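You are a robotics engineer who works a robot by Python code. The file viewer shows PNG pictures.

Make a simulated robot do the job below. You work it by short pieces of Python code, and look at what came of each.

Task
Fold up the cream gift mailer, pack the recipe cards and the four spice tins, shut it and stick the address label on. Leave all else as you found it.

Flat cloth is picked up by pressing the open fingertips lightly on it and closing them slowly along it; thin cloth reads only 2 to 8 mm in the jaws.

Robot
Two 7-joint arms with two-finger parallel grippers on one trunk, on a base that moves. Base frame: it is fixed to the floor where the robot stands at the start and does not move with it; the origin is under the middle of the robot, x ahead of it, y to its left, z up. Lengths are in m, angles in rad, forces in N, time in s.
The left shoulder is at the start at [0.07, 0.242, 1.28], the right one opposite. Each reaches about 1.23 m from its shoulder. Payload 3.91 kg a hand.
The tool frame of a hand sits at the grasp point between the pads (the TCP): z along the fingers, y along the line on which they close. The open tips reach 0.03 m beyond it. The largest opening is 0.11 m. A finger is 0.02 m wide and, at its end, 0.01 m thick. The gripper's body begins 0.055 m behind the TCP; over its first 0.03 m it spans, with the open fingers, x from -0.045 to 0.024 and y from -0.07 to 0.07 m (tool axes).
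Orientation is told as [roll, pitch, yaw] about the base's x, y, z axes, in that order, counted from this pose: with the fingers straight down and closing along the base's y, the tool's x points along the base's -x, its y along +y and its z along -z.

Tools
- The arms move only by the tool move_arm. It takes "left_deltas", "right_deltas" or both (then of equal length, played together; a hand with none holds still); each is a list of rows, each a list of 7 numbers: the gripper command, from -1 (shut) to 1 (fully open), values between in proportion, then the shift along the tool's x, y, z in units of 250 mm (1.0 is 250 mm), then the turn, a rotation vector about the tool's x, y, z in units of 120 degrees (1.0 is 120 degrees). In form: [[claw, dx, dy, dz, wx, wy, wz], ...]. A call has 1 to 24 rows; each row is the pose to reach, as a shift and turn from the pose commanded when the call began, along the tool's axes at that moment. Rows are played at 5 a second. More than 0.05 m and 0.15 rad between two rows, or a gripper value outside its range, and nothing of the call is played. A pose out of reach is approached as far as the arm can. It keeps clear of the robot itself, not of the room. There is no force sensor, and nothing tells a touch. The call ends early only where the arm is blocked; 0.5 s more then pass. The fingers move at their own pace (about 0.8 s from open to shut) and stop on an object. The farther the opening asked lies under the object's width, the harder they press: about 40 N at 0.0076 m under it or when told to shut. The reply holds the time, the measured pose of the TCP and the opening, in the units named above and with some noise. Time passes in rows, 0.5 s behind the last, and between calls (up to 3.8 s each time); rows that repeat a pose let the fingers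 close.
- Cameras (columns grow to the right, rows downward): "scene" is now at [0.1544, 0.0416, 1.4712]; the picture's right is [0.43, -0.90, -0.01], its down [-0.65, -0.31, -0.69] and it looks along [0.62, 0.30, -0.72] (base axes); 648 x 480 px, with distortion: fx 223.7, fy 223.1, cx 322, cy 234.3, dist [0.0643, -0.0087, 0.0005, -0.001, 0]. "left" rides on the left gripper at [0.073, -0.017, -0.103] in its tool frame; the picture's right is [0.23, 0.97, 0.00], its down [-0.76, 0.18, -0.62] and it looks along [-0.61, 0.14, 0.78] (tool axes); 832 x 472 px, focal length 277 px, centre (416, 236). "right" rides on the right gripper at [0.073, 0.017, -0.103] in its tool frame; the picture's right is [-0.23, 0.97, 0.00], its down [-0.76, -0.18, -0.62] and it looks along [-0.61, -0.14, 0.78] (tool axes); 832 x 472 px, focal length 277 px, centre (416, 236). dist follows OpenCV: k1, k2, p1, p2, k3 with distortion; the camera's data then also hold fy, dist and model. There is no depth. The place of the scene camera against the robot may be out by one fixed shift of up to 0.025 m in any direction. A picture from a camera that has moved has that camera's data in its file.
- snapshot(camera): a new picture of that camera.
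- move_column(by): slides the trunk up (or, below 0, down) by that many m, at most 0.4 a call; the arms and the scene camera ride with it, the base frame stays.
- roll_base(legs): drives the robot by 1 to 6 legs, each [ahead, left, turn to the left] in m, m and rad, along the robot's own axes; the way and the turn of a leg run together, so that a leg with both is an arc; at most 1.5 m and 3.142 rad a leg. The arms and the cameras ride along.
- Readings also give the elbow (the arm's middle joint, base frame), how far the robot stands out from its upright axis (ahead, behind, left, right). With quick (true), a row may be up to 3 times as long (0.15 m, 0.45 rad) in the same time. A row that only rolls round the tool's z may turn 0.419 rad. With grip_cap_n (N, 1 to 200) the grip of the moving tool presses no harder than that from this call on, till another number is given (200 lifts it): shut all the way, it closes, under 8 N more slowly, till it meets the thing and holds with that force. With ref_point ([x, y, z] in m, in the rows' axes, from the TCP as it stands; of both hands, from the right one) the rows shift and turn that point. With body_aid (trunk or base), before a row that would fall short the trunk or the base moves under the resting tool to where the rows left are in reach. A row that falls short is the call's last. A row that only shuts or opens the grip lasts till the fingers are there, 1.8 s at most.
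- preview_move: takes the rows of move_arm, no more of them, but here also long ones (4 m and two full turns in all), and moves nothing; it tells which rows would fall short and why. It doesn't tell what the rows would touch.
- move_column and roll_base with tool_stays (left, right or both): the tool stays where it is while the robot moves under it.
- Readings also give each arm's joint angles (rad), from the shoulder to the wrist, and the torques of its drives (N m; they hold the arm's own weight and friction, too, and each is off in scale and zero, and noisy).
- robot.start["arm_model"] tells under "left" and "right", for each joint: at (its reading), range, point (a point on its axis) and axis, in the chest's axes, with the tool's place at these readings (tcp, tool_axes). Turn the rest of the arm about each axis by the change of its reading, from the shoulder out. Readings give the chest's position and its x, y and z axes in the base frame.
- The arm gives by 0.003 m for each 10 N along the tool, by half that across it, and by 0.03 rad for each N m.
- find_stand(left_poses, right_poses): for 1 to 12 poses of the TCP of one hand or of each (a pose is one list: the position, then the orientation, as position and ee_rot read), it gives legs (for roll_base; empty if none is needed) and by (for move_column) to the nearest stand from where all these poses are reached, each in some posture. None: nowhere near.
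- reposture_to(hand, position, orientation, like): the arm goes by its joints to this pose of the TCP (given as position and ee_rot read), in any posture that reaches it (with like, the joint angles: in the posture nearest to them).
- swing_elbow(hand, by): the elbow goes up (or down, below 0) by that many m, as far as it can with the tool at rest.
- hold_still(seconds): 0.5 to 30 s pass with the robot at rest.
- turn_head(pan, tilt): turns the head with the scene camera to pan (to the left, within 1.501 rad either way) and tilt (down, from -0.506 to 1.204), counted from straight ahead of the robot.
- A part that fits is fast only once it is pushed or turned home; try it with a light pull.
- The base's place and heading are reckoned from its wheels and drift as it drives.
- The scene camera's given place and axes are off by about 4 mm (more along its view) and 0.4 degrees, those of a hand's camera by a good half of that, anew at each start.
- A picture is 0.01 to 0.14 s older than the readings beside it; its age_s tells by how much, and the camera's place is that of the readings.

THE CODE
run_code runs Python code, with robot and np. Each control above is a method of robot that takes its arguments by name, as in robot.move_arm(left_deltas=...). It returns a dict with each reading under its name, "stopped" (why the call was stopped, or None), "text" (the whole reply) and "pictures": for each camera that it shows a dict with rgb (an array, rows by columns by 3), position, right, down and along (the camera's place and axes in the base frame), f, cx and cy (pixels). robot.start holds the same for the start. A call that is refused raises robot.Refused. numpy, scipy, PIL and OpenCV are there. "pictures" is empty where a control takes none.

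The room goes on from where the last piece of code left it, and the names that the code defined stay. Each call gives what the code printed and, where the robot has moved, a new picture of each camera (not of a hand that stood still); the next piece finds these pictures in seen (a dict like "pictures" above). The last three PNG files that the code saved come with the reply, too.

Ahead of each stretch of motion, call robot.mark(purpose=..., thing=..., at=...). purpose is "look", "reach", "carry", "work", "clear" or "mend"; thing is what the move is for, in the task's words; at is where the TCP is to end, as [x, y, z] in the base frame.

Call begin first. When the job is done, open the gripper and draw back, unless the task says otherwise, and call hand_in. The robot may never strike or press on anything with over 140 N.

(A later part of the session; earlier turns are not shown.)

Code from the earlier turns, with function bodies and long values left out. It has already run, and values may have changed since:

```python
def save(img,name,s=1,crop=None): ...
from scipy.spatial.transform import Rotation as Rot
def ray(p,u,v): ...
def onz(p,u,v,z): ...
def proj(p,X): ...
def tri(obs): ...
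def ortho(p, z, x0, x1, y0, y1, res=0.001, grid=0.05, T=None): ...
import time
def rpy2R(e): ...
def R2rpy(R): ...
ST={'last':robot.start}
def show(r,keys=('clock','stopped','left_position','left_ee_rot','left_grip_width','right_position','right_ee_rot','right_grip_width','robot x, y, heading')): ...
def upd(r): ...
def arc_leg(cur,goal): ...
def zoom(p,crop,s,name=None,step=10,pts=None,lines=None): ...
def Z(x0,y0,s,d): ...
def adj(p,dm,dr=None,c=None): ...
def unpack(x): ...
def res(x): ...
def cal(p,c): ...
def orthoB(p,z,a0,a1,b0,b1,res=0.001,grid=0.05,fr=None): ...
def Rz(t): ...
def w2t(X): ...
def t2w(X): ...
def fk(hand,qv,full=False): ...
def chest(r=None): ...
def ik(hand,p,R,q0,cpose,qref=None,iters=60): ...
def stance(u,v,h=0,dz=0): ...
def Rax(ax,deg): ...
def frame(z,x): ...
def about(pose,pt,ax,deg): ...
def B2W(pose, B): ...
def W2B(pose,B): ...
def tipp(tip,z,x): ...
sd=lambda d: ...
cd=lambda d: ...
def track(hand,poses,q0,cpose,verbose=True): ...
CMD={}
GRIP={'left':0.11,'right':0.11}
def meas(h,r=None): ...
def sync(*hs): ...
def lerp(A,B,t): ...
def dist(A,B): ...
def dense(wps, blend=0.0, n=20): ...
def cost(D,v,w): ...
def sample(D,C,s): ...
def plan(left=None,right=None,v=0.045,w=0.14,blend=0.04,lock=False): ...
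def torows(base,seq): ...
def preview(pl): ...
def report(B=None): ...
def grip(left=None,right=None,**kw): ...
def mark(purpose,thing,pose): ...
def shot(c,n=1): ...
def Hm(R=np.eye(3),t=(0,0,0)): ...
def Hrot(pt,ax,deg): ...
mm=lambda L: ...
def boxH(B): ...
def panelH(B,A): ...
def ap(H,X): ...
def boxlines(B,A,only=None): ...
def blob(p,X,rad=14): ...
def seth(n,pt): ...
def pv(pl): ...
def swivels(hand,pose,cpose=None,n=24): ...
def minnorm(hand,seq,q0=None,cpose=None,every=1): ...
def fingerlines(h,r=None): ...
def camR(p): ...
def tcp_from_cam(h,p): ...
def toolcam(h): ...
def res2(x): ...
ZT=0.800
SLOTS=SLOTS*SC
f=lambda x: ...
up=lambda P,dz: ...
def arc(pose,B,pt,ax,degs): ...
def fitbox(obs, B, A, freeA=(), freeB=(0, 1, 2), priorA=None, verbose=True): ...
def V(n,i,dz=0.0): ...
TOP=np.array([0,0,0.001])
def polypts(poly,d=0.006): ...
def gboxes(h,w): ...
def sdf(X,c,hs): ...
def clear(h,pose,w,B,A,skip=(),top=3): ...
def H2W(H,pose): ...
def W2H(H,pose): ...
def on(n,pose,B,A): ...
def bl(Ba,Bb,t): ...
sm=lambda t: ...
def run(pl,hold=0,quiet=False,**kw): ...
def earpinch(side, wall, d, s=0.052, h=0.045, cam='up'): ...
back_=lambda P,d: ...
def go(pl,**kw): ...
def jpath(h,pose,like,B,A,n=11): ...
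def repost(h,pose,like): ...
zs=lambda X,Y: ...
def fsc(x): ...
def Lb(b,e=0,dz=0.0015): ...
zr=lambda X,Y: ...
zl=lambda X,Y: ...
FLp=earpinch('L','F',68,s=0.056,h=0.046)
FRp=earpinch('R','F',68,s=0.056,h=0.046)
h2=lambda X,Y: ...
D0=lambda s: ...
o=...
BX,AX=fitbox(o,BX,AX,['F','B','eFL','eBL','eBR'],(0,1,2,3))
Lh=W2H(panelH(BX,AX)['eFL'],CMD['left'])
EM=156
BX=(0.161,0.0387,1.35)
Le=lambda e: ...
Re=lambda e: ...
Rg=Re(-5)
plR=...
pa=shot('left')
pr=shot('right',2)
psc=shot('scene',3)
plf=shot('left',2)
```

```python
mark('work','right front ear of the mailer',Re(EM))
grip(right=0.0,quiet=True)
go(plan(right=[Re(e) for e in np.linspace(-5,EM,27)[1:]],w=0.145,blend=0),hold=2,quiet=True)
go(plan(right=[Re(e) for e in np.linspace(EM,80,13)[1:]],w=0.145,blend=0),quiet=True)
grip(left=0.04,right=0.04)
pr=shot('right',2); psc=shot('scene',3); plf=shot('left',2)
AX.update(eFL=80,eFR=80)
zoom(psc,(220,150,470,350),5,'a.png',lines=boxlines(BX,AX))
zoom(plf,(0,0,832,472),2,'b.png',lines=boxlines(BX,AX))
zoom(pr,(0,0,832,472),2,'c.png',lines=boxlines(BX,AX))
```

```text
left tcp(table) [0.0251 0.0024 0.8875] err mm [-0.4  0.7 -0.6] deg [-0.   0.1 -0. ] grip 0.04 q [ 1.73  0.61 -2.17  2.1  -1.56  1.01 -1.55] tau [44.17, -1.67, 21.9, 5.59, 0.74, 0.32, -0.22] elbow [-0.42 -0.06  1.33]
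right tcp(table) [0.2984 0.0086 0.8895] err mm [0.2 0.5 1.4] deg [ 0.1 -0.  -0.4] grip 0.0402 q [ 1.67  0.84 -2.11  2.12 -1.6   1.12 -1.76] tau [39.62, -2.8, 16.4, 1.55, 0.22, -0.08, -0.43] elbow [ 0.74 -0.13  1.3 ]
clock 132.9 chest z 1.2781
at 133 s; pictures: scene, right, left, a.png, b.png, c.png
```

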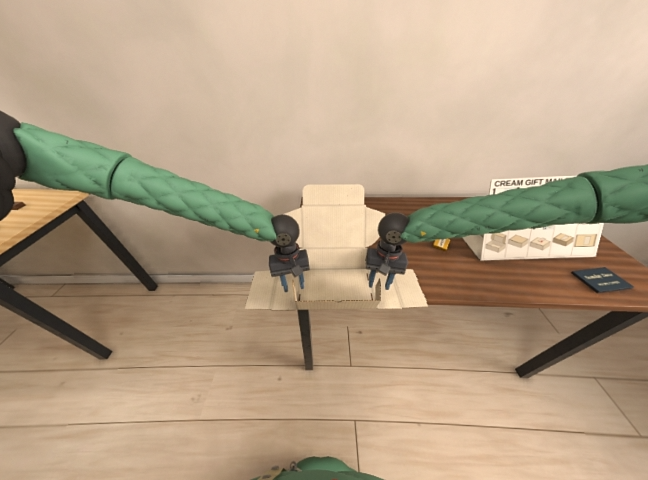

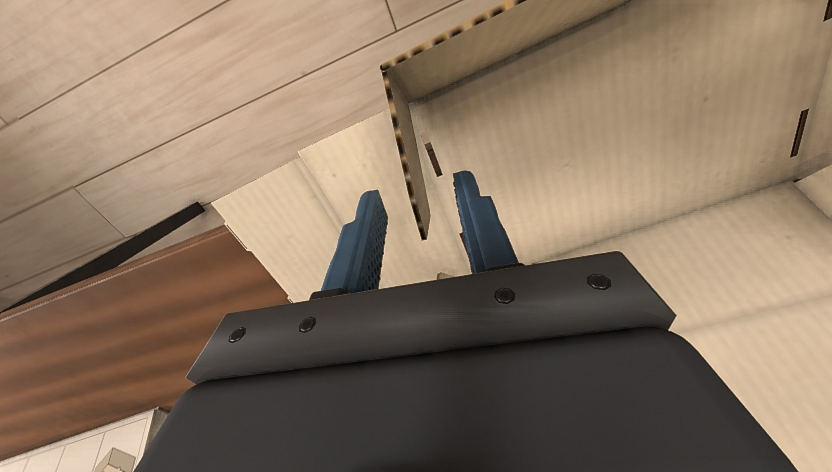

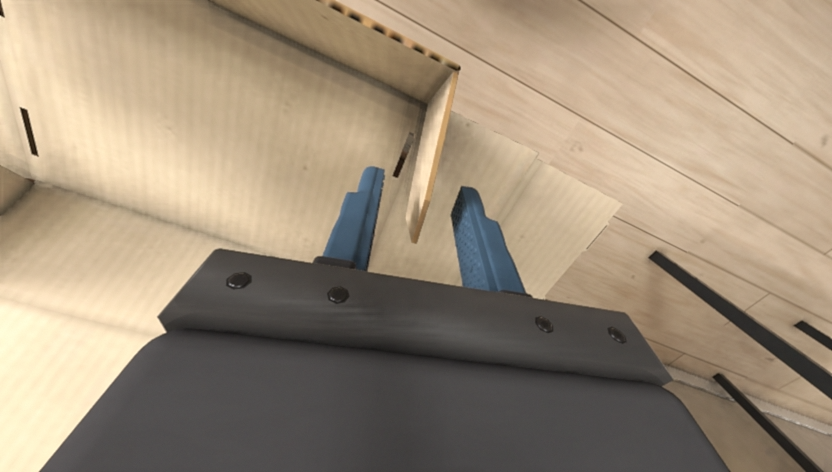

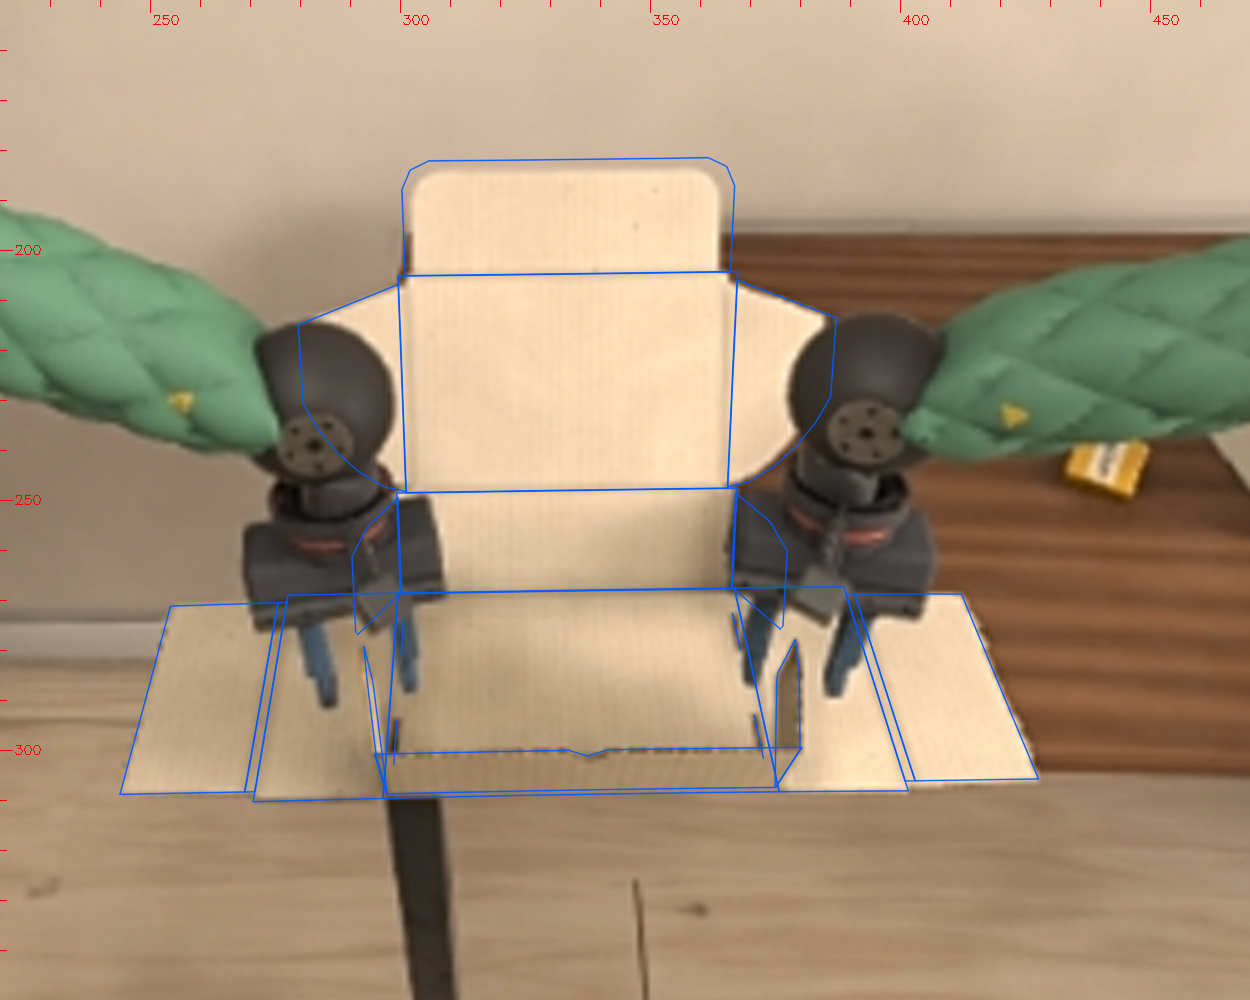

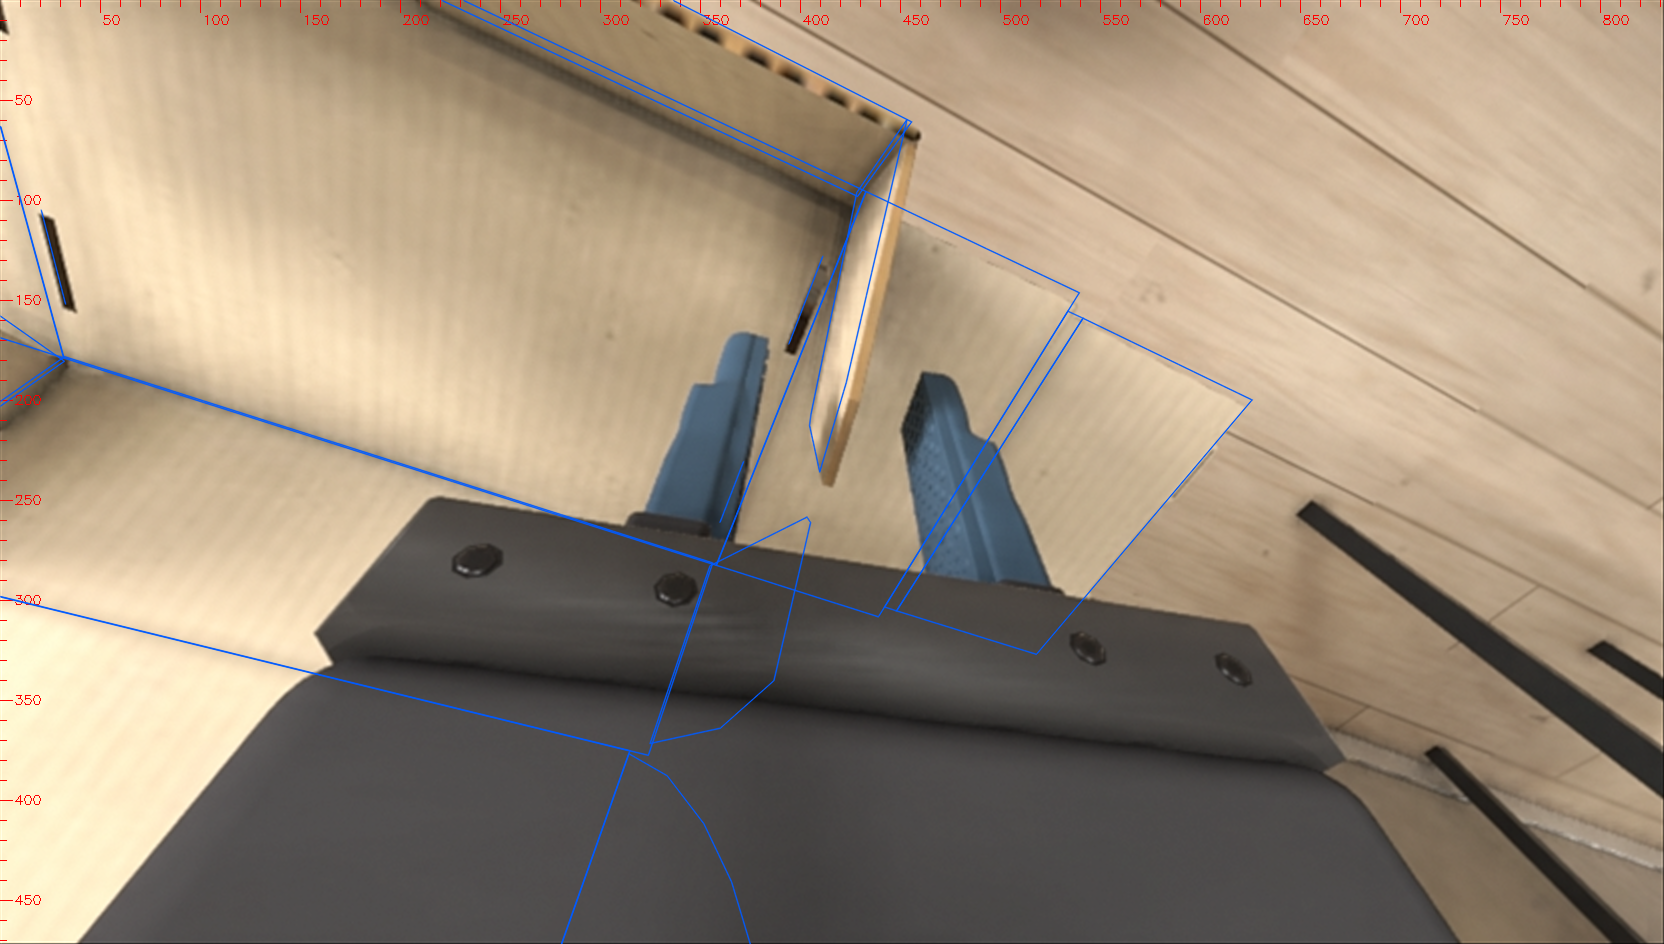

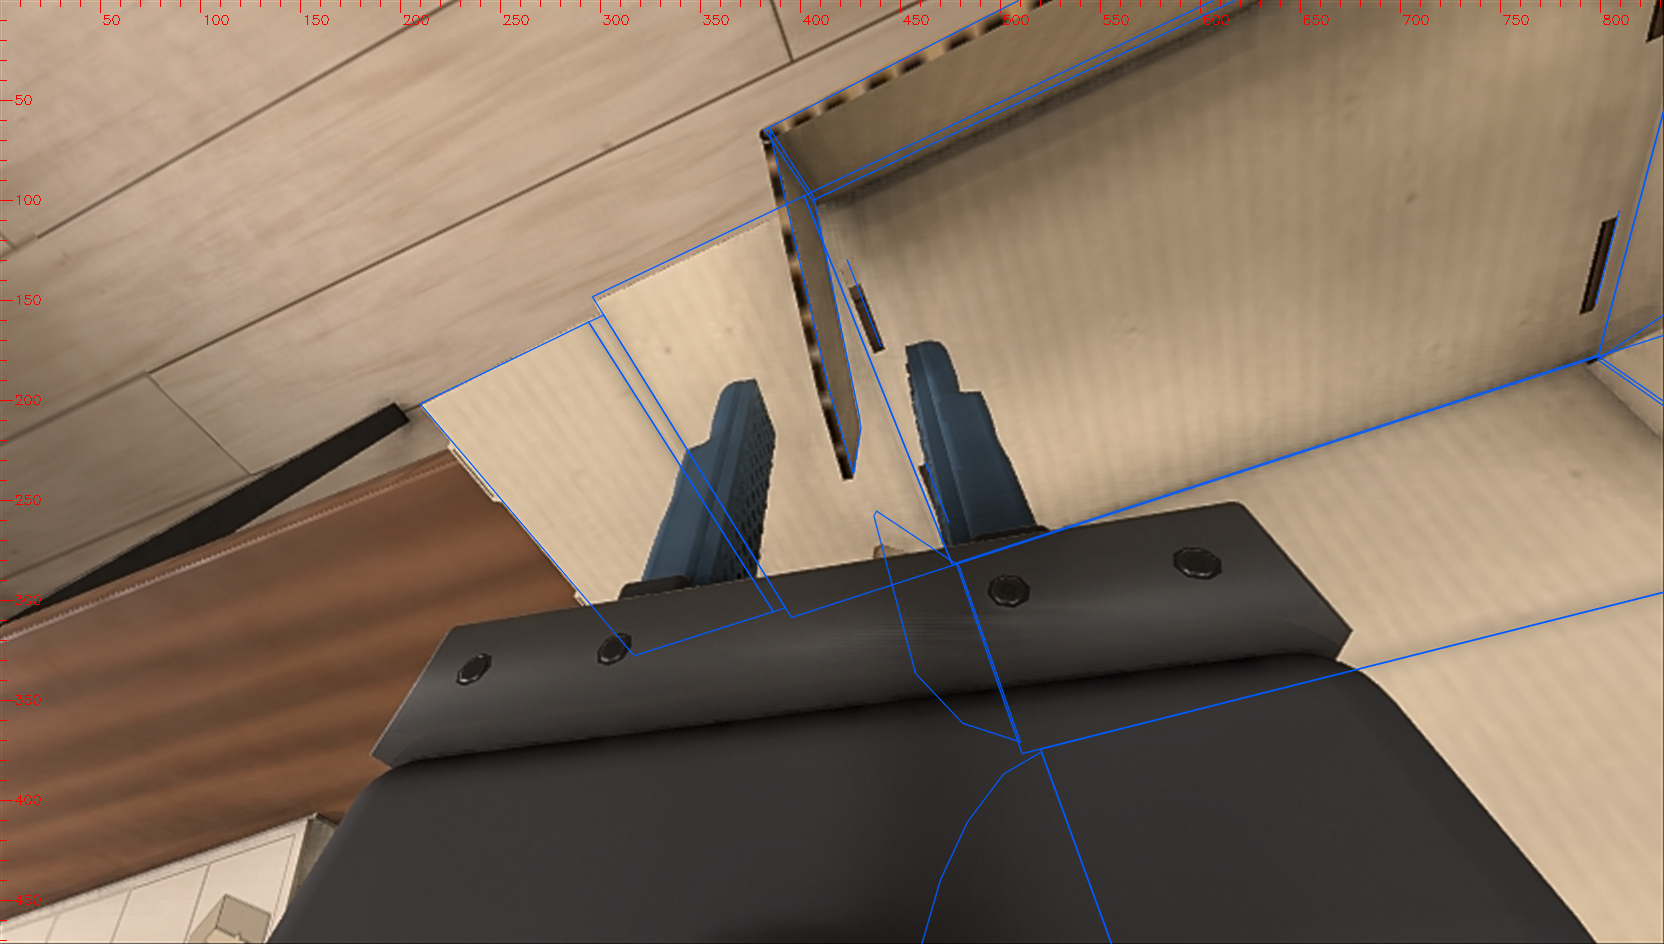

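```python
print('table edge',w2t(onz(pr,0,630/2,ZT)),w2t(onz(pr,445/2,452/2,ZT)))
o=[(pr,'base',SLOTS[1]+TOP,*h2(1599,266)),(pr,'oR',V('oR',1,.001),*h2(596,300)),(pr,'iR',V('iR',1,.001),*h2(421,405)),(pr,'eBR',V('eBR',2),*h2(874,548),3),
   (plf,'base',SLOTS[3]+TOP,*h2(59,262)),(plf,'oL',V('oL',1,.001),*h2(1075,307)),(plf,'iL',V('iL',1,.001),*h2(1240,409))]
Bf,_=fitbox(o,BX,AX,['eBR','oL'],(0,1,2,3))
BX=(0.1608,0.0378,1.2); AX.update(B=58,eBL=56,eBR=62,F=75,eFL=78,eFR=78)
SG={'left':-1,'right':1}; SN={'left':'L','right':'R'}
def sidepinch(h,g=55):
    s=SG[h]; return tipp([s*0.268,-0.061,0],[-s*sd(g),cd(g),0],[-s*cd(g),-sd(g),0])
def sideA(A,sig,beta,hs=('left','right')):
    A=dict(A)
    for h in hs: n=SN[h]; A.update({'o'+n:sig,'s'+n:beta/2,'i'+n:beta/2})
    return A
def Pa(h,sig,beta=0,B=None): return on('i'+SN[h],sidepinch(h),B or BX,sideA(AX,sig,beta))
XC=0.1267
def inner_pt(sig,beta,r):
    d=lambda a:np.array([cd(a),sd(a)]); return 0.0822*d(sig)+0.0064*d(sig+beta/2)+r*d(sig+beta)+0.0013*d(sig+beta-90)
def straddle(h,P2,th_,w,B=None,b=0.0):
    s=SG[h]; e=np.array([-sd(th_),cd(th_)]); c=np.array(P2)-e*w/2
    return (*B2W(tipp([s*(XC+c[0]),b,c[1]],[-s*cd(th_),0,-sd(th_)],[0,-1,0]),(B or BX)[:3]),w)
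def key(P1,P2):
    d=np.array(P2)-np.array(P1); return (np.array(P2),np.degrees(np.arctan2(-d[0],d[1])),np.linalg.norm(d))
KEYS=[(np.array([0.15,0.06]),18,0.01),(inner_pt(45,10,0.055)+[0.004,-0.006],20,0.02),(inner_pt(57,33,0.055)+[0.003,-0.006],22,0.05),(inner_pt(75,50,0.055),30,0.078),
      key([.002,.06],inner_pt(90,60,.055)),key([.002,.057],inner_pt(90,90,.055)),key([.002,.045],inner_pt(90,120,.055)),key([.002,.03],inner_pt(90,150,.06)),(np.array([-.0085,.018]),90,0.0105)]
for k in KEYS: print(k)
for dz in(0,0.08):
  cp,cR=chest(); cs=(cp+[0,0,dz],cR)
  for h in('left','right'):
    c0=(CMD[h][0]+[0,0,0.08],CMD[h][1]); g=Pa(h,0); a_=back_(g,0.06)
    W=[(*c0,0),(a_[0]+[0,0,0.1],lerp(c0,a_,0.7)[1],0),(*a_,0),(*g,0)]+[(*Pa(h,s_),0) for s_ in(15,30,45,60,75,90,70,50)]+[straddle(h,*k) for k in KEYS]
    print(dz,h); _=minnorm(h,dense(W,0,4),cpose=cs,every=8)
for h in('left','right'): print(clear(h,Pa(h,0),0.035,BX,AX,skip=('i'+SN[h],)))
```

```text
table edge [ 0.7356 -0.0101  0.8   ] [ 0.4638 -0.0086  0.8   ]
B [ 0.1608  0.0416  0.9507 -0.001   0.      0.    ] A {'F': 76.7, 'B': 63.5, 'eFR': 80.0, 'eFL': 80.0, 'eBR': 71.0, 'eBL': 70.5, 'oL': -0.2} res [ 0.9  1.3  0.4 -0.6  1.5 -0.6 -2.1 -3.8 -0.9  0.9 -1.5 -1.5  0.6  0.2]
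(array([0.15, 0.06]), 18, 0.01)
(array([0.0988, 0.1013]), 20, 0.02)
(array([0.0509, 0.1241]), 22, 0.05)
(array([-0.0103,  0.1315]), 30, 0.078)
(array([-0.0502,  0.1164]), np.float64(42.79107391034809), np.float64(0.0768133727819749))
(array([-0.0595,  0.088 ]), np.float64(63.23954021747577), np.float64(0.06890548401783549))
(array([-0.0538,  0.059 ]), np.float64(75.89630863917779), np.float64(0.05755899998212669))
(array([-0.0373,  0.0325]), np.float64(86.29564688615683), np.float64(0.039390055464683514))
(array([-0.0085,  0.018 ]), 90, 0.0105)
0 left
0 [ 1.82  0.64 -2.12  2.12 -1.43  1.09 -1.6 ] 0.000 [-0.43 -0.07  1.37]
8 [-0.37  0.11  0.33  2.04 -1.41  1.19 -2.99] 0.000 [-0.2  -0.68  0.77]
16 [-0.31  0.17  0.2   2.18 -1.76  1.12 -2.81] 0.000 [-0.23 -0.64  0.76]
24 [-0.18  0.28  0.01  2.42 -2.36  1.34 -2.52] 0.000 [-0.28 -0.57  0.76]
32 [ 0.16  0.43 -0.48  2.49 -2.85  1.74 -2.28] 0.000 [-0.34 -0.4   0.79]
40 [ 0.34  0.76 -0.71  2.49 -2.68  1.49 -1.91] 0.000 [-0.49 -0.35  0.9 ]
48 [ 0.21  0.94 -0.51  1.87 -1.01  1.03 -2.98] 0.000 [-0.56 -0.42  0.96]
56 [ 0.35  0.89 -0.64  2.   -1.22  0.94 -2.7 ] 0.000 [-0.54 -0.36  0.96]
64 [ 0.61  0.8  -0.89  2.07 -1.7   1.07 -2.22] 0.000 [-0.5  -0.27  0.96]
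72 [ 0.83  0.67 -1.13  2.05 -2.02  1.53 -1.92] 0.000 [-0.44 -0.18  0.99]
80 [ 0.88  0.63 -1.24  2.01 -2.11  1.69 -1.88] 0.000 [-0.42 -0.16  1.  ]
0 right
0 [ 1.76  0.86 -2.07  2.14 -1.48  1.2  -1.79] 0.000 [ 0.74 -0.14  1.33]
8 [ 1.75  1.61 -2.49  2.27 -0.81  0.01 -2.91] 0.187 [ 0.9  -0.51  1.25]
16 [ 1.58  1.31 -2.5   2.07 -2.08 -0.57 -1.77] 0.000 [ 0.87 -0.35  1.25]
24 [ 1.83  1.36 -2.53  2.26 -1.04 -0.09 -2.97] 0.045 [ 0.88 -0.38  1.28]
32 [ 1.51  1.17 -1.97  2.49 -2.6   1.03 -1.44] 0.000 [ 0.84 -0.27  1.25]
40 [ 1.49  1.24 -1.97  2.48 -2.61  0.91 -1.45] 0.000 [ 0.85 -0.3   1.25]
48 [ 0.09  0.83 -0.18  1.75 -1.08  1.37 -3.  ] 0.000 [ 0.75 -0.44  0.91]
56 [ 0.17  0.81 -0.27  1.91 -1.21  1.27 -2.78] 0.000 [ 0.74 -0.41  0.91]
64 [ 0.37  0.79 -0.53  2.04 -1.62  1.29 -2.44] 0.000 [ 0.73 -0.34  0.92]
72 [ 0.6   0.75 -0.82  2.07 -2.03  1.64 -2.16] 0.000 [ 0.7  -0.26  0.95]
80 [ 0.65  0.73 -0.94  2.04 -2.18  1.78 -2.13] 0.000 [ 0.69 -0.24  0.96]
0.08 left
0 [ 1.71  0.6  -2.17  2.07 -1.54  1.01 -1.58] 0.000 [-0.41 -0.05  1.4 ]
8 [ 1.    1.13 -2.17  1.88 -2.03 -0.92 -1.82] 0.000 [-0.61 -0.31  1.2 ]
16 [ 1.07  1.15 -2.08  2.04 -1.74 -0.55 -2.19] 0.000 [-0.61 -0.3   1.22]
24 [ 1.6   1.01 -2.52  2.22 -0.89 -0.5  -2.98] 0.053 [-0.58 -0.21  1.34]
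32 [ 1.72  0.83 -2.52  2.15 -0.81 -0.3  -2.98] 0.206 [-0.51 -0.13  1.39]
40 [ 1.7   0.87 -2.52  2.17 -0.83 -0.34 -2.98] 0.182 [-0.53 -0.15  1.38]
48 [ 0.06  0.68 -0.27  1.76 -1.25  1.26 -3.  ] 0.000 [-0.46 -0.45  0.93]
56 [ 0.14  0.65 -0.38  1.9  -1.41  1.17 -2.77] 0.000 [-0.45 -0.42  0.93]
64 [ 0.33  0.61 -0.62  1.98 -1.85  1.24 -2.38] 0.000 [-0.42 -0.34  0.94]
72 [ 0.53  0.55 -0.89  1.97 -2.23  1.62 -2.1 ] 0.000 [-0.39 -0.25  0.96]
80 [ 0.59  0.54 -1.    1.92 -2.35  1.76 -2.07] 0.000 [-0.38 -0.23  0.97]
0.08 right
0 [ 1.66  0.83 -2.11  2.09 -1.59  1.12 -1.78] 0.000 [ 0.73 -0.12  1.38]
8 [-0.15 -0.07  0.68  1.78 -1.54  1.67 -3.  ] 0.032 [ 0.3  -0.54  0.82]
16 [-0.31  0.29  0.27  1.95 -1.54  1.15 -3.  ] 0.014 [ 0.47 -0.63  0.84]
24 [-0.28  0.4   0.15  2.24 -2.11  1.19 -2.76] 0.000 [ 0.57 -0.61  0.87]
32 [-0.11  0.43 -0.16  2.41 -2.74  1.5  -2.59] 0.000 [ 0.57 -0.53  0.86]
40 [ 0.17  1.04 -0.66  2.39 -2.63  1.09 -1.96] 0.000 [ 0.81 -0.43  1.08]
48 [ 0.07  0.33  0.23  1.63 -1.53  1.84 -2.99] 0.006 [ 0.49 -0.42  0.84]
56 [ 0.08  0.28  0.15  1.81 -1.63  1.78 -2.84] 0.000 [ 0.51 -0.43  0.84]
64 [ 0.12  0.29 -0.08  1.95 -1.98  1.75 -2.68] 0.000 [ 0.51 -0.41  0.85]
72 [ 0.23  0.39 -0.38  2.   -2.42  1.89 -2.52] 0.000 [ 0.54 -0.36  0.87]
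80 [ 0.27  0.43 -0.52  1.96 -2.6   1.94 -2.5 ] 0.000 [ 0.56 -0.35  0.89]
[(49, 'sL', 'tip+'), (54, 'iL', 'body'), (55, 'oL', 'tip+')]
[(10, 'table', 'tip-'), (49, 'sR', 'tip+'), (54, 'iR', 'body')]
at 133 s; pictures: none, as the robot has not moved
```

```python
BX=(0.1608,0.0395,1.1)
def sidepinch(h,g=35):
    s=SG[h]; return tipp([s*0.268,-0.060,0],[-s*sd(g),cd(g),0],[s*cd(g),sd(g),0])
BS=-0.03
def straddle(h,P2,th_,w,B=None,b=None):
    s=SG[h]; e=np.array([-sd(th_),cd(th_)]); c=np.array(P2)-e*w/2
    return (*B2W(tipp([s*(XC+c[0]),BS if b is None else b,c[1]],[-s*cd(th_),0,-sd(th_)],[0,1,0]),(B or BX)[:3]),w)
def wayA(h,c0):
    s=SG[h]; g=Pa(h,0); a_=back_(g,0.055)
    v1=B2W((np.array([s*0.25,-0.06,0.17]),frame([-s*0.7,0.15,-0.7],[-s*0.7,-0.3,0.7])),BX)
    v2=B2W((np.array([s*0.31,-0.13,0.08]),frame([-s*0.7,0.6,-0.3],[s*0.4,0.7,0.6])),BX)
    return [(*v1,0.04),(*v2,0.04),(*a_,0.04),(*g,0.035)]
for dz in(0.08,):
  cp,cR=chest(); cs=(cp+[0,0,dz],cR)
  for h in('left','right'):
    c0=(CMD[h][0]+[0,0,0.08],CMD[h][1])
    W=[(*c0,0.04)]+wayA(h,c0)+[(*Pa(h,s_),0) for s_ in(15,30,45,60,75,90,70,50)]+[straddle(h,*k) for k in KEYS]
    print(dz,h); _=minnorm(h,dense(W,0,4),cpose=cs,every=4)
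    print([clear(h,x[:2],x[2],BX,AX,top=1)[0] for x in dense(W[:5],0.04,3)])
for h in('left','right'):
    print(clear(h,Pa(h,0),0.035,BX,AX,skip=('i'+SN[h],)),clear(h,Pa(h,90),0.003,BX,sideA({**AX,'F':60,'eFL':90,'eFR':90,'eBL':90,'eBR':90},90,0),skip=('i'+SN[h],)))
```

```text
0.08 left
0 [ 1.71  0.6  -2.17  2.07 -1.54  1.01 -1.58] 0.000 [-0.41 -0.05  1.4 ]
4 [ 1.53  1.15 -2.12  2.22 -1.57  0.36 -0.93] 0.000 [-0.61 -0.27  1.33]
8 [-0.25  1.15 -0.55  2.21 -0.29 -0.01 -1.23] 0.000 [-0.62 -0.54  1.12]
12 [-0.49  0.66 -0.25  1.99 -0.07  0.29 -1.09] 0.000 [-0.45 -0.69  0.96]
16 [-0.37  0.63 -0.32  1.96 -0.08  0.23 -1.08] 0.000 [-0.44 -0.64  0.93]
20 [-0.35  0.73 -0.36  2.1  -0.16 -0.04 -1.14] 0.000 [-0.48 -0.62  0.96]
24 [-0.27  0.84 -0.47  2.23 -0.19 -0.34 -1.22] 0.000 [-0.52 -0.58  0.99]
28 [-0.11  0.89 -0.62  2.33 -0.17 -0.66 -1.38] 0.000 [-0.54 -0.52  1.  ]
32 [ 0.05  0.84 -0.76  2.39 -0.16 -0.98 -1.61] 0.000 [-0.52 -0.47  0.98]
36 [ 0.17  0.73 -0.88  2.41 -0.21 -1.29 -1.83] 0.000 [-0.47 -0.42  0.95]
40 [ 0.28  0.6  -1.01  2.38 -0.31 -1.56 -2.04] 0.000 [-0.41 -0.37  0.92]
44 [ 0.14  0.77 -0.85  2.41 -0.18 -1.2  -1.75] 0.000 [-0.49 -0.43  0.96]
48 [-0.05  0.89 -0.68  2.36 -0.17 -0.77 -1.44] 0.000 [-0.54 -0.5   1.  ]
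52 [ 1.58  0.94 -2.55  1.81  0.47  0.74 -1.11] 0.000 [-0.56 -0.18  1.33]
56 [ 1.64  0.91 -2.54  1.91  0.49  0.61 -1.09] 0.000 [-0.55 -0.17  1.35]
60 [ 1.64  0.87 -2.5   1.95  0.53  0.51 -1.08] 0.000 [-0.53 -0.15  1.36]
64 [ 1.67  0.77 -2.48  2.    0.57  0.31 -1.05] 0.000 [-0.49 -0.11  1.37]
68 [ 1.76  0.62 -2.54  2.04  0.61  0.1  -0.97] 0.000 [-0.43 -0.06  1.41]
72 [ 1.8   0.5  -2.51  2.06 -1.82  0.28  1.59] 0.000 [-0.37 -0.03  1.44]
76 [ 1.81  0.38 -2.52  2.03 -1.81  0.46  1.68] 0.000 [-0.31 -0.01  1.45]
80 [ 1.81  0.28 -2.55  1.99 -1.77  0.59  1.71] 0.000 [-0.26  0.    1.45]
84 [ 1.79  0.26 -2.56  1.98 -1.77  0.63  1.71] 0.000 [-0.25  0.01  1.45]
[(54, 'eFL', 'tip+'), (57, 'eFL', 'tip-'), (67, 'eFL', 'tip-'), (84, 'eFL', 'tip-'), (99, 'eFL', 'tip-'), (109, 'eFL', 'tip+'), (114, 'eFL', 'tip+'), (106, 'iL', 'tip-'), (86, 'iL', 'tip-'), (67, 'iL', 'tip-'), (54, 'iL', 'tip-'), (41, 'iL', 'tip-'), (28, 'iL', 'tip-'), (28, 'iL', 'tip-'), (28, 'iL', 'tip-'), (28, 'iL', 'tip-'), (23, 'iL', 'tip-'), (20, 'iL', 'tip-'), (18, 'iL', 'tip+'), (17, 'iL', 'tip-'), (17, 'iL', 'tip-'), (16, 'iL', 'fin+')]
0.08 right
0 [ 1.66  0.83 -2.11  2.09 -1.59  1.12 -1.78] 0.000 [ 0.73 -0.12  1.38]
4 [ 1.46  1.33 -2.01  2.13 -1.16  0.52 -1.47] 0.000 [ 0.87 -0.35  1.33]
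8 [ 0.62  1.45 -1.55  2.1   0.95  0.38 -2.29] 0.000 [ 0.89 -0.45  1.28]
12 [ 0.47  1.27 -1.59  1.9   1.23  0.89 -1.93] 0.000 [ 0.86 -0.42  1.18]
16 [ 0.51  1.2  -1.56  1.88  1.28  0.82 -1.97] 0.000 [ 0.84 -0.4   1.16]
20 [ 0.53  1.28 -1.51  2.02  1.5   0.63 -2.36] 0.000 [ 0.86 -0.41  1.19]
24 [ 0.58  1.32 -1.5   2.16  1.95  0.52 -2.96] 0.000 [ 0.87 -0.42  1.22]
28 [ 1.5   1.21 -2.5   2.2   2.05  0.73 -2.99] 0.048 [ 0.85 -0.3   1.31]
32 [ 1.55  1.21 -2.5   2.19  1.96  0.61 -2.99] 0.127 [ 0.85 -0.3   1.32]
36 [ 1.62  1.21 -2.5   2.17  1.84  0.43 -2.99] 0.201 [ 0.85 -0.3   1.34]
40 [ 1.72  1.2  -2.5   2.15  1.69  0.21 -2.99] 0.269 [ 0.85 -0.29  1.36]
44 [ 1.6   1.21 -2.5   2.17  1.88  0.5  -2.99] 0.177 [ 0.85 -0.3   1.33]
48 [ 1.51  1.21 -2.5   2.2   2.02  0.69 -2.99] 0.075 [ 0.85 -0.3   1.32]
52 [ 1.6   1.04 -2.56  1.69  0.28  0.92 -0.99] 0.000 [ 0.81 -0.22  1.34]
56 [ 1.68  1.03 -2.56  1.81  0.26  0.79 -0.93] 0.000 [ 0.81 -0.21  1.36]
60 [ 1.69  0.99 -2.55  1.87  0.28  0.68 -0.91] 0.000 [ 0.8  -0.2   1.37]
64 [ 1.73  0.9  -2.56  1.95  0.26  0.48 -0.84] 0.000 [ 0.77 -0.16  1.39]
68 [ 1.78  0.81 -2.56  2.01 -0.12  0.25 -0.4 ] 0.000 [ 0.73 -0.13  1.41]
72 [ 1.83  0.68 -2.56  2.06 -1.49  0.31  1.08] 0.000 [ 0.68 -0.09  1.44]
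76 [ 1.83  0.58 -2.57  2.06 -1.74  0.48  1.4 ] 0.000 [ 0.63 -0.06  1.45]
80 [ 1.8   0.5  -2.57  2.03 -1.81  0.63  1.51] 0.000 [ 0.6  -0.03  1.44]
84 [ 1.78  0.5  -2.57  2.02 -1.83  0.69  1.53] 0.000 [ 0.6  -0.03  1.43]
[(54, 'eFR', 'tip-'), (58, 'eFR', 'tip+'), (67, 'eFR', 'tip+'), (84, 'eFR', 'tip+'), (99, 'eFR', 'tip+'), (109, 'eFR', 'tip-'), (114, 'eFR', 'tip-'), (106, 'iR', 'tip+'), (86, 'iR', 'tip+'), (67, 'iR', 'tip+'), (54, 'iR', 'tip+'), (41, 'iR', 'tip+'), (28, 'iR', 'tip+'), (28, 'iR', 'tip+'), (28, 'iR', 'tip+'), (28, 'iR', 'tip+'), (23, 'iR', 'tip+'), (20, 'iR', 'tip+'), (18, 'iR', 'tip+'), (17, 'iR', 'tip+'), (17, 'iR', 'tip+'), (10, 'table', 'tip+')]
[(47, 'sL', 'tip+'), (53, 'oL', 'tip+'), (56, 'iL', 'body')] [(41, 'eFL', 'tip+'), (44, 'sL', 'tip+'), (50, 'oL', 'tip+')]
[(10, 'table', 'tip+'), (47, 'sR', 'tip+'), (53, 'oR', 'tip+')] [(41, 'eFR', 'tip-'), (44, 'sR', 'tip+'), (50, 'oR', 'tip+')]
at 133 s; pictures: none, as the robot has not moved
```

```python
def sidepinch(h,g=12):
    s=SG[h]; return tipp([s*0.266,-0.0545,0],[-s*sd(g),cd(g),0],[s*cd(g),sd(g),0])
mark('clear','front ears of the mailer',up(CMD['right'],0.08))
r=upd(robot.move_column(by=0.08)); sync(); report()
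def wayA(h):
    s=SG[h]; g=Pa(h,0); a_=back_(g,0.05)
    v1=B2W((np.array([s*0.22,-0.05,0.17]),frame([-s*0.6,0.2,-0.75],[-s*0.75,0.1,0.6])),BX)
    v2=B2W((np.array([s*0.29,-0.13,0.08]),frame([-s*0.5,0.75,-0.4],[s*0.6,0.6,0.5])),BX)
    return [(*v1,0.04),(*v2,0.04),(*a_,0.04),(*g,0.035)]
pl=plan(left=wayA('left'),right=wayA('right'),blend=0.03,w=0.148); n=len(pl['left']); print(n,[np.degrees(dist(CMD[h],pl[h][-1])[1]) for h in pl])
for h in pl:
    print([clear(h,x[:2],x[2],BX,AX,top=1)[0][0] for x in pl[h]])
    _=minnorm(h,pl[h]+[Pa(h,s_) for s_ in range(10,91,10)],every=4)
print(pv(pl))
```

```text
left tcp(table) [0.0254 0.0012 0.9672] err mm [0. 0. 0.] deg [0. 0. 0.] grip 0.04 q [ 1.73  0.61 -2.18  2.1  -1.56  1.01 -1.55] tau [43.38, -1.55, 21.85, 6.94, 0.96, 0.29, -0.42] elbow [-0.42 -0.06  1.41]
right tcp(table) [0.2987 0.0111 0.9685] err mm [0. 0. 0.] deg [0. 0. 0.] grip 0.0402 q [ 1.67  0.84 -2.11  2.12 -1.61  1.12 -1.76] tau [38.14, -1.67, 16.6, 2.6, 0.48, -0.01, -0.13] elbow [ 0.73 -0.13  1.38]
clock 134.4 chest z 1.3572
30 [np.float64(140.06599375583266), np.float64(139.7152668884336)]
[54, 55, 56, 58, 60, 63, 67, 72, 75, 79, 81, 83, 84, 85, 86, 88, 91, 84, 75, 66, 60, 54, 49, 41, 32, 26, 25, 23, 17, 16]
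0 [ 1.71  0.63 -2.17  2.07 -1.53  0.99 -1.53] 0.000 [-0.43 -0.06  1.4 ]
4 [ 1.66  0.81 -2.14  2.12 -1.52  0.78 -1.15] 0.000 [-0.5  -0.12  1.37]
8 [ 1.61  0.98 -2.13  2.19 -1.68  0.56 -0.63] 0.000 [-0.56 -0.19  1.35]
12 [ 1.4   1.14 -2.    2.26 -2.1   0.39  0.11] 0.000 [-0.61 -0.26  1.3 ]
16 [ 0.78  1.25 -1.5   2.28 -2.71  0.29  0.96] 0.000 [-0.63 -0.37  1.21]
20 [-0.23  1.04 -0.51  2.3  -2.86  0.36  1.24] 0.000 [-0.59 -0.55  1.07]
24 [-0.53  0.59 -0.19  2.22 -2.86  0.22  1.3 ] 0.000 [-0.42 -0.71  0.95]
28 [-0.51  0.22 -0.13  2.03 -2.81 -0.08  1.37] 0.000 [-0.25 -0.74  0.88]
32 [-0.49  0.08 -0.07  2.2  -2.86  0.24  0.81] 0.000 [-0.17 -0.73  0.86]
36 [-0.5  -0.37 -0.05  2.32 -2.86  0.49 -0.27] 0.007 [ 0.07 -0.72  0.9 ]
38 [-0.53 -0.37 -0.12  2.28 -2.86  0.39 -0.65] 0.043 [ 0.07 -0.73  0.9 ]
[56, 57, 58, 59, 61, 64, 68, 72, 75, 79, 81, 83, 84, 85, 86, 88, 91, 84, 75, 67, 60, 55, 49, 41, 32, 26, 25, 23, 17, 8]
0 [ 1.65  0.86 -2.1   2.09 -1.56  1.1  -1.74] 0.000 [ 0.74 -0.13  1.37]
4 [ 1.6   1.02 -2.06  2.1  -1.45  0.91 -1.43] 0.000 [ 0.8  -0.2   1.35]
8 [ 1.55  1.18 -2.05  2.14 -1.44  0.67 -1.04] 0.000 [ 0.84 -0.27  1.34]
12 [ 1.48  1.3  -2.07  2.19 -1.49  0.38 -0.6 ] 0.000 [ 0.87 -0.34  1.32]
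16 [ 1.34  1.38 -2.09  2.2  -1.35  0.04 -0.37] 0.000 [ 0.88 -0.38  1.31]
20 [ 1.14  1.41 -2.05  2.21 -1.23 -0.32 -0.09] 0.000 [ 0.88 -0.41  1.29]
24 [ 0.95  1.32 -2.05  2.15 -1.33 -0.8   0.4 ] 0.000 [ 0.87 -0.39  1.25]
28 [ 0.79  1.11 -1.98  1.98 -1.3  -1.26  0.77] 0.000 [ 0.82 -0.33  1.16]
32 [ 0.91  1.17 -1.99  2.17 -1.08 -1.18  0.09] 0.000 [ 0.84 -0.33  1.2 ]
36 [ 1.03  1.05 -2.02  2.34 -0.75 -1.39 -0.85] 0.000 [ 0.81 -0.26  1.19]
38 [ 1.07  0.9  -2.04  2.35 -0.65 -1.59 -1.24] 0.000 [ 0.76 -0.2   1.17]
left hand would fall short: row 19, 20, 21, 22, 23, 24 (row 19: joint 3, 5 at its end (1 is at the shoulder); short by 0.007 m and 1.553 rad; another posture of the arm reaches the last pose; with body_aid the robot looks for a place from which the rows are in
at 134 s; pictures: scene, right, left
```

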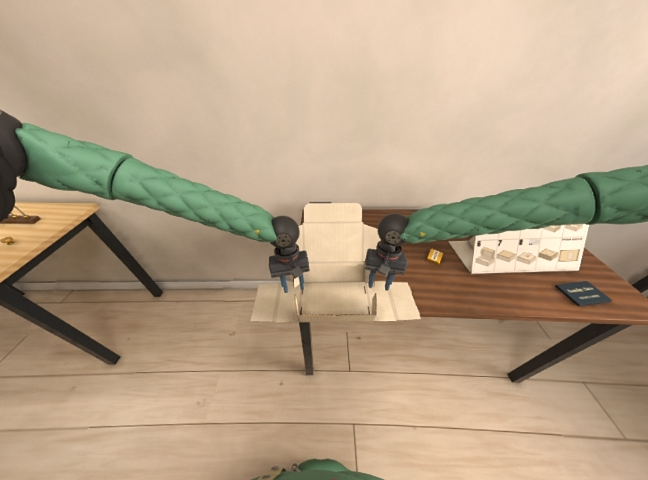

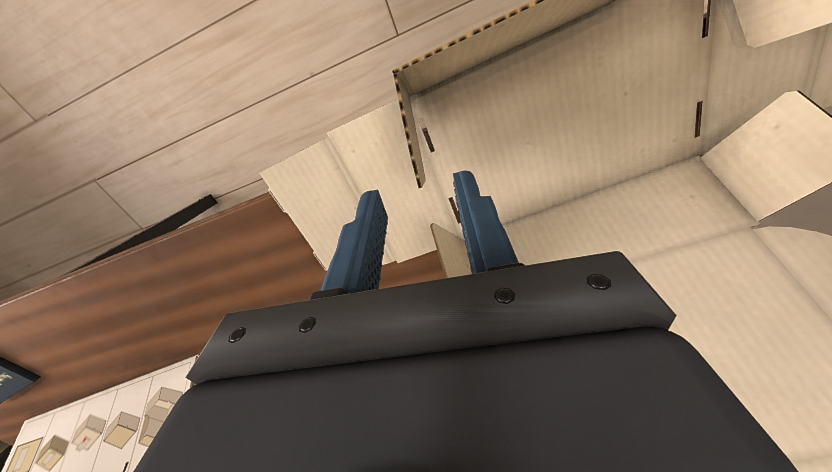

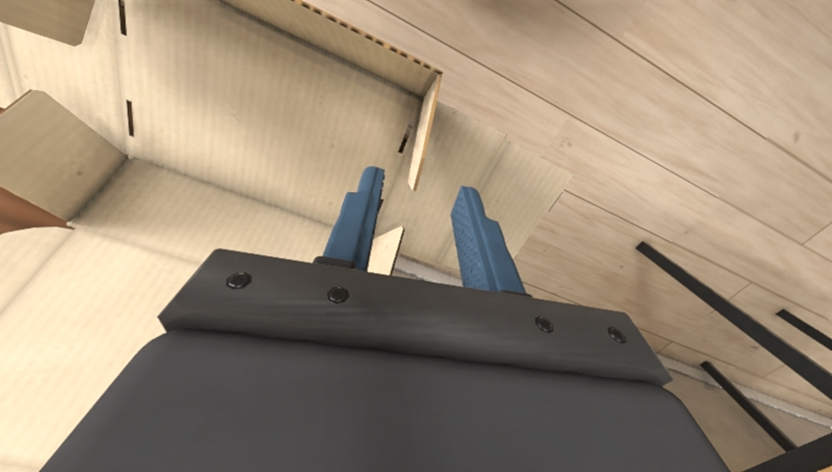

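```python
def jway(h,vias,likes,n=10,q0=None,start=None):
    # joint-space way through via poses; returns (pos,R,grip) list that starts at CMD and ends exactly on the last via
    cs=chest(); cp,cR=cs; qs=[np.array(ST['last'][h+'_joint angles'] if q0 is None else q0)]; poses=[(*(start or CMD[h]),GRIP[h])]
    for v_,lk in zip(vias,likes):
        lk=qs[-1] if lk is None else lk
        qv,e,_=ik(h,v_[0],v_[1],lk,cs,qref=lk); assert e<3e-3,(qv,e); qs.append(qv); poses.append(v_)
    F_=lambda qv:(lambda a:(cp+cR@a[0],cR@a[1]))(fk(h,qv))
    off=[(P_[0]-F_(qv)[0],Rot.from_matrix(P_[1]@F_(qv)[1].T).as_rotvec()) for qv,P_ in zip(qs,poses)]
    out=[]
    for i in range(len(qs)-1):
        for t in np.linspace(0,1,n+1)[1:]:
            p_,R_=F_(qs[i]*(1-t)+qs[i+1]*t)
            out.append((p_+off[i][0]*(1-t)+off[i+1][0]*t,Rot.from_rotvec(off[i][1]*(1-t)+off[i+1][1]*t).as_matrix()@R_,poses[i][2]*(1-t)+poses[i+1][2]*t))
    print(h,np.round(qs[1:],2)); return out
W={}
for h in('left','right'):
    g=Pa(h,0); a_=back_(g,0.05); a2=(a_[0]+[0,0,0.015],a_[1])
    W[h]=jway(h,[(*a2,0.04)],[[0.9,1.0,-1.9,2.0,-1.3,-1.1,0.6]],n=14)+[(*back_(g,0.03),0.04),(*g,0.035)]
pl=plan(left=W['left'],right=W['right'],blend=0.01,w=0.148); print(len(pl['left']))
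for h in pl:
    print([clear(h,x[:2],x[2],BX,AX,top=1)[0][0] for x in pl[h]])
    _=minnorm(h,pl[h]+[Pa(h,s_) for s_ in range(10,91,10)],every=4)
print(pv(pl))
print(pv({h:pl[h][1::2]+[pl[h][-1]]+[(*Pa(h,s_),0) for s_ in range(15,91,15)] for h in pl}))
```

```text
left [[ 0.68  1.   -1.91  2.09 -1.24 -1.37  0.55]]
right [[ 0.74  1.16 -1.96  2.04 -1.34 -1.26  0.75]]
30
[42, 27, 20, 21, 11, 2, 0, 1, 5, 7, 8, 8, -3, -4, -4, -9, -4, -8, -10, -9, -8, -6, -5, 6, 2, -1, 7, 21, 18, 16]
0 [ 1.69  0.61 -2.16  2.07 -1.53  0.97 -1.53] 0.000 [-0.42 -0.05  1.39]
4 [ 1.51  0.68 -2.09  2.07 -1.49  0.66 -1.24] 0.000 [-0.45 -0.08  1.32]
8 [ 1.35  0.74 -2.02  2.08 -1.45  0.35 -0.95] 0.000 [-0.47 -0.11  1.25]
12 [ 1.2   0.8  -1.97  2.08 -1.35  0.04 -0.73] 0.000 [-0.5  -0.15  1.2 ]
16 [ 0.81  0.89 -1.64  2.08 -1.3  -0.13 -0.53] 0.000 [-0.53 -0.25  1.1 ]
20 [ 0.52  0.93 -1.43  2.08 -1.38 -0.39 -0.17] 0.000 [-0.54 -0.33  1.05]
24 [ 0.31  0.97 -1.34  2.09 -1.39 -0.75  0.18] 0.000 [-0.56 -0.4   1.04]
28 [ 0.18  0.96 -1.26  2.03 -1.35 -1.03  0.47] 0.000 [-0.55 -0.44  1.03]
32 [ 0.28  0.99 -1.27  2.2  -1.05 -1.06 -0.29] 0.000 [-0.56 -0.41  1.05]
36 [ 0.45  0.85 -1.37  2.32 -0.78 -1.35 -1.24] 0.000 [-0.51 -0.34  1.01]
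38 [ 0.52  0.71 -1.44  2.3  -0.75 -1.52 -1.65] 0.000 [-0.46 -0.29  0.98]
[44, 27, 14, 16, 18, 14, 10, 7, 3, 1, -1, -2, -3, -4, -5, -7, -9, -9, -10, -10, -9, -6, -3, -7, -6, -4, 6, 21, 18, 8]
0 [ 1.64  0.84 -2.1   2.09 -1.58  1.08 -1.73] 0.000 [ 0.73 -0.12  1.37]
4 [ 1.48  0.9  -2.04  2.08 -1.54  0.77 -1.38] 0.000 [ 0.76 -0.15  1.31]
8 [ 1.33  0.95 -1.99  2.08 -1.5   0.45 -1.04] 0.000 [ 0.77 -0.18  1.26]
12 [ 1.19  0.99 -1.95  2.07 -1.42  0.13 -0.75] 0.000 [ 0.79 -0.21  1.23]
16 [ 0.71  1.06 -1.5   2.06 -1.22 -0.01 -0.67] 0.000 [ 0.81 -0.32  1.14]
20 [-0.04  0.93 -0.71  2.06 -1.16  0.02 -0.53] 0.000 [ 0.77 -0.49  1.02]
24 [-0.44  0.58 -0.19  2.05 -1.01  0.12 -0.5 ] 0.000 [ 0.65 -0.67  0.93]
28 [-0.51  0.25  0.07  1.98 -0.85  0.21 -0.47] 0.000 [ 0.49 -0.73  0.88]
32 [-0.45  0.67 -0.22  2.16 -0.95 -0.32 -0.64] 0.000 [ 0.68 -0.66  0.96]
36 [-0.15  0.86 -0.64  2.34 -0.74 -0.88 -1.44] 0.000 [ 0.75 -0.54  0.99]
38 [-0.03  0.78 -0.8   2.35 -0.76 -1.07 -1.84] 0.000 [ 0.71 -0.49  0.95]
left hand would fall short: row 19, 20, 21, 22, 23, 24 (row 19: joint 3, 5 at its end (1 is at the shoulder); short by 0.011 m and 1.466 rad; another posture of the arm reaches the last pose; with body_aid the robot looks for a place from which the rows are in
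left hand would fall short: row 12, 13, 14, 15, 16, 17, 18, 19, 20, 21, 22 (row 12: joint 3, 5 at its end (1 is at the shoulder); short by 0.012 m and 1.466 rad; another posture of the arm reaches the last pose; with body_aid the robot looks for a place from w
at 134 s; pictures: scene
```

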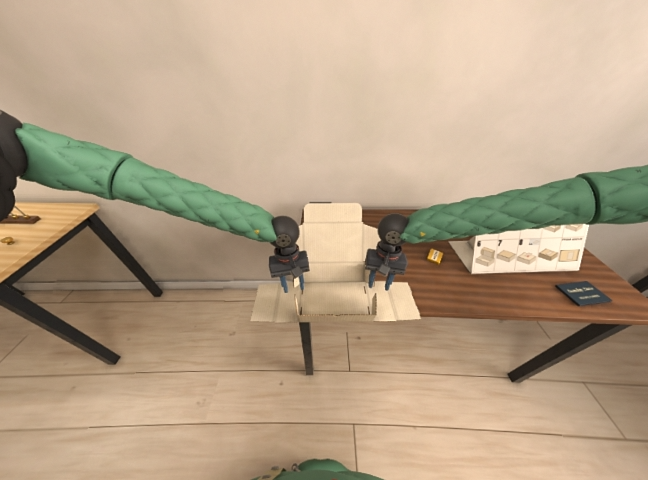

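```python
def pvfull(pl):
    n=len(next(iter(pl.values()))); idx=np.unique(np.linspace(0,n-1,min(n,24)).round().astype(int))
    try: return robot.preview_move(**{h+'_deltas':torows(CMD[h],[s[i] for i in idx]) for h,s in pl.items()})['text']
    except robot.Refused as e: return 'REFUSED '+str(e)
rng=np.random.default_rng(1); GOOD={'left':[],'right':[]}
t0=time.time()
for h in('left','right'):
    s=SG[h]; g=Pa(h,0); a_=back_(g,0.05)
    for it in range(40):
        zd=np.array([-s*rng.uniform(0.5,1),rng.uniform(-0.3,0.5),-rng.uniform(0.0,0.8)])
        v1=B2W((np.array([s*rng.uniform(0.2,0.3),rng.uniform(-0.12,-0.03),rng.uniform(0.14,0.2)]),frame(zd,[0,rng.uniform(-0.7,0.5),1])),BX)
        v2=B2W((np.array([s*0.28,-0.14,0.07]),frame([-s*rng.uniform(0.3,0.7),0.75,-rng.uniform(0,0.3)],[s*0.7,0.5,0.4])),BX)
        wp=[(*v1,0.04),(*v2,0.04),(*a_,0.04),(*g,0.035)]
        p_=plan(**{h:wp},blend=0.03,w=0.148)[h]
        t=pvfull({h:p_})
        if t.startswith('every'):
            t2=pvfull({h:[p_[i] for i in np.linspace(0,len(p_)-1,19).round().astype(int)]+[(*Pa(h,s_),0) for s_ in range(18,91,18)]})
            GOOD[h].append((len(p_),t2[:100],wp,zd)); print(h,len(p_),np.round(zd,2),t2[:110])
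        if time.time()-t0>100: break
    print(h,it,time.time()-t0,t[:150])
```

```text
left 38 101.33052134513855 left hand would fall short: row 19, 20, 21, 22, 23, 24 (row 19: joint 3, 5 at its end (1 is at the shoulder); short by 0.005 m and 1.815 rad; another 
right 0 103.34897065162659 right hand would fall short: row 19, 20, 21, 22, 23, 24 (row 19: joint 3, 5 at its end (1 is at the shoulder); short by 0.006 m and 1.99 rad; another
at 134 s; pictures: scene
```

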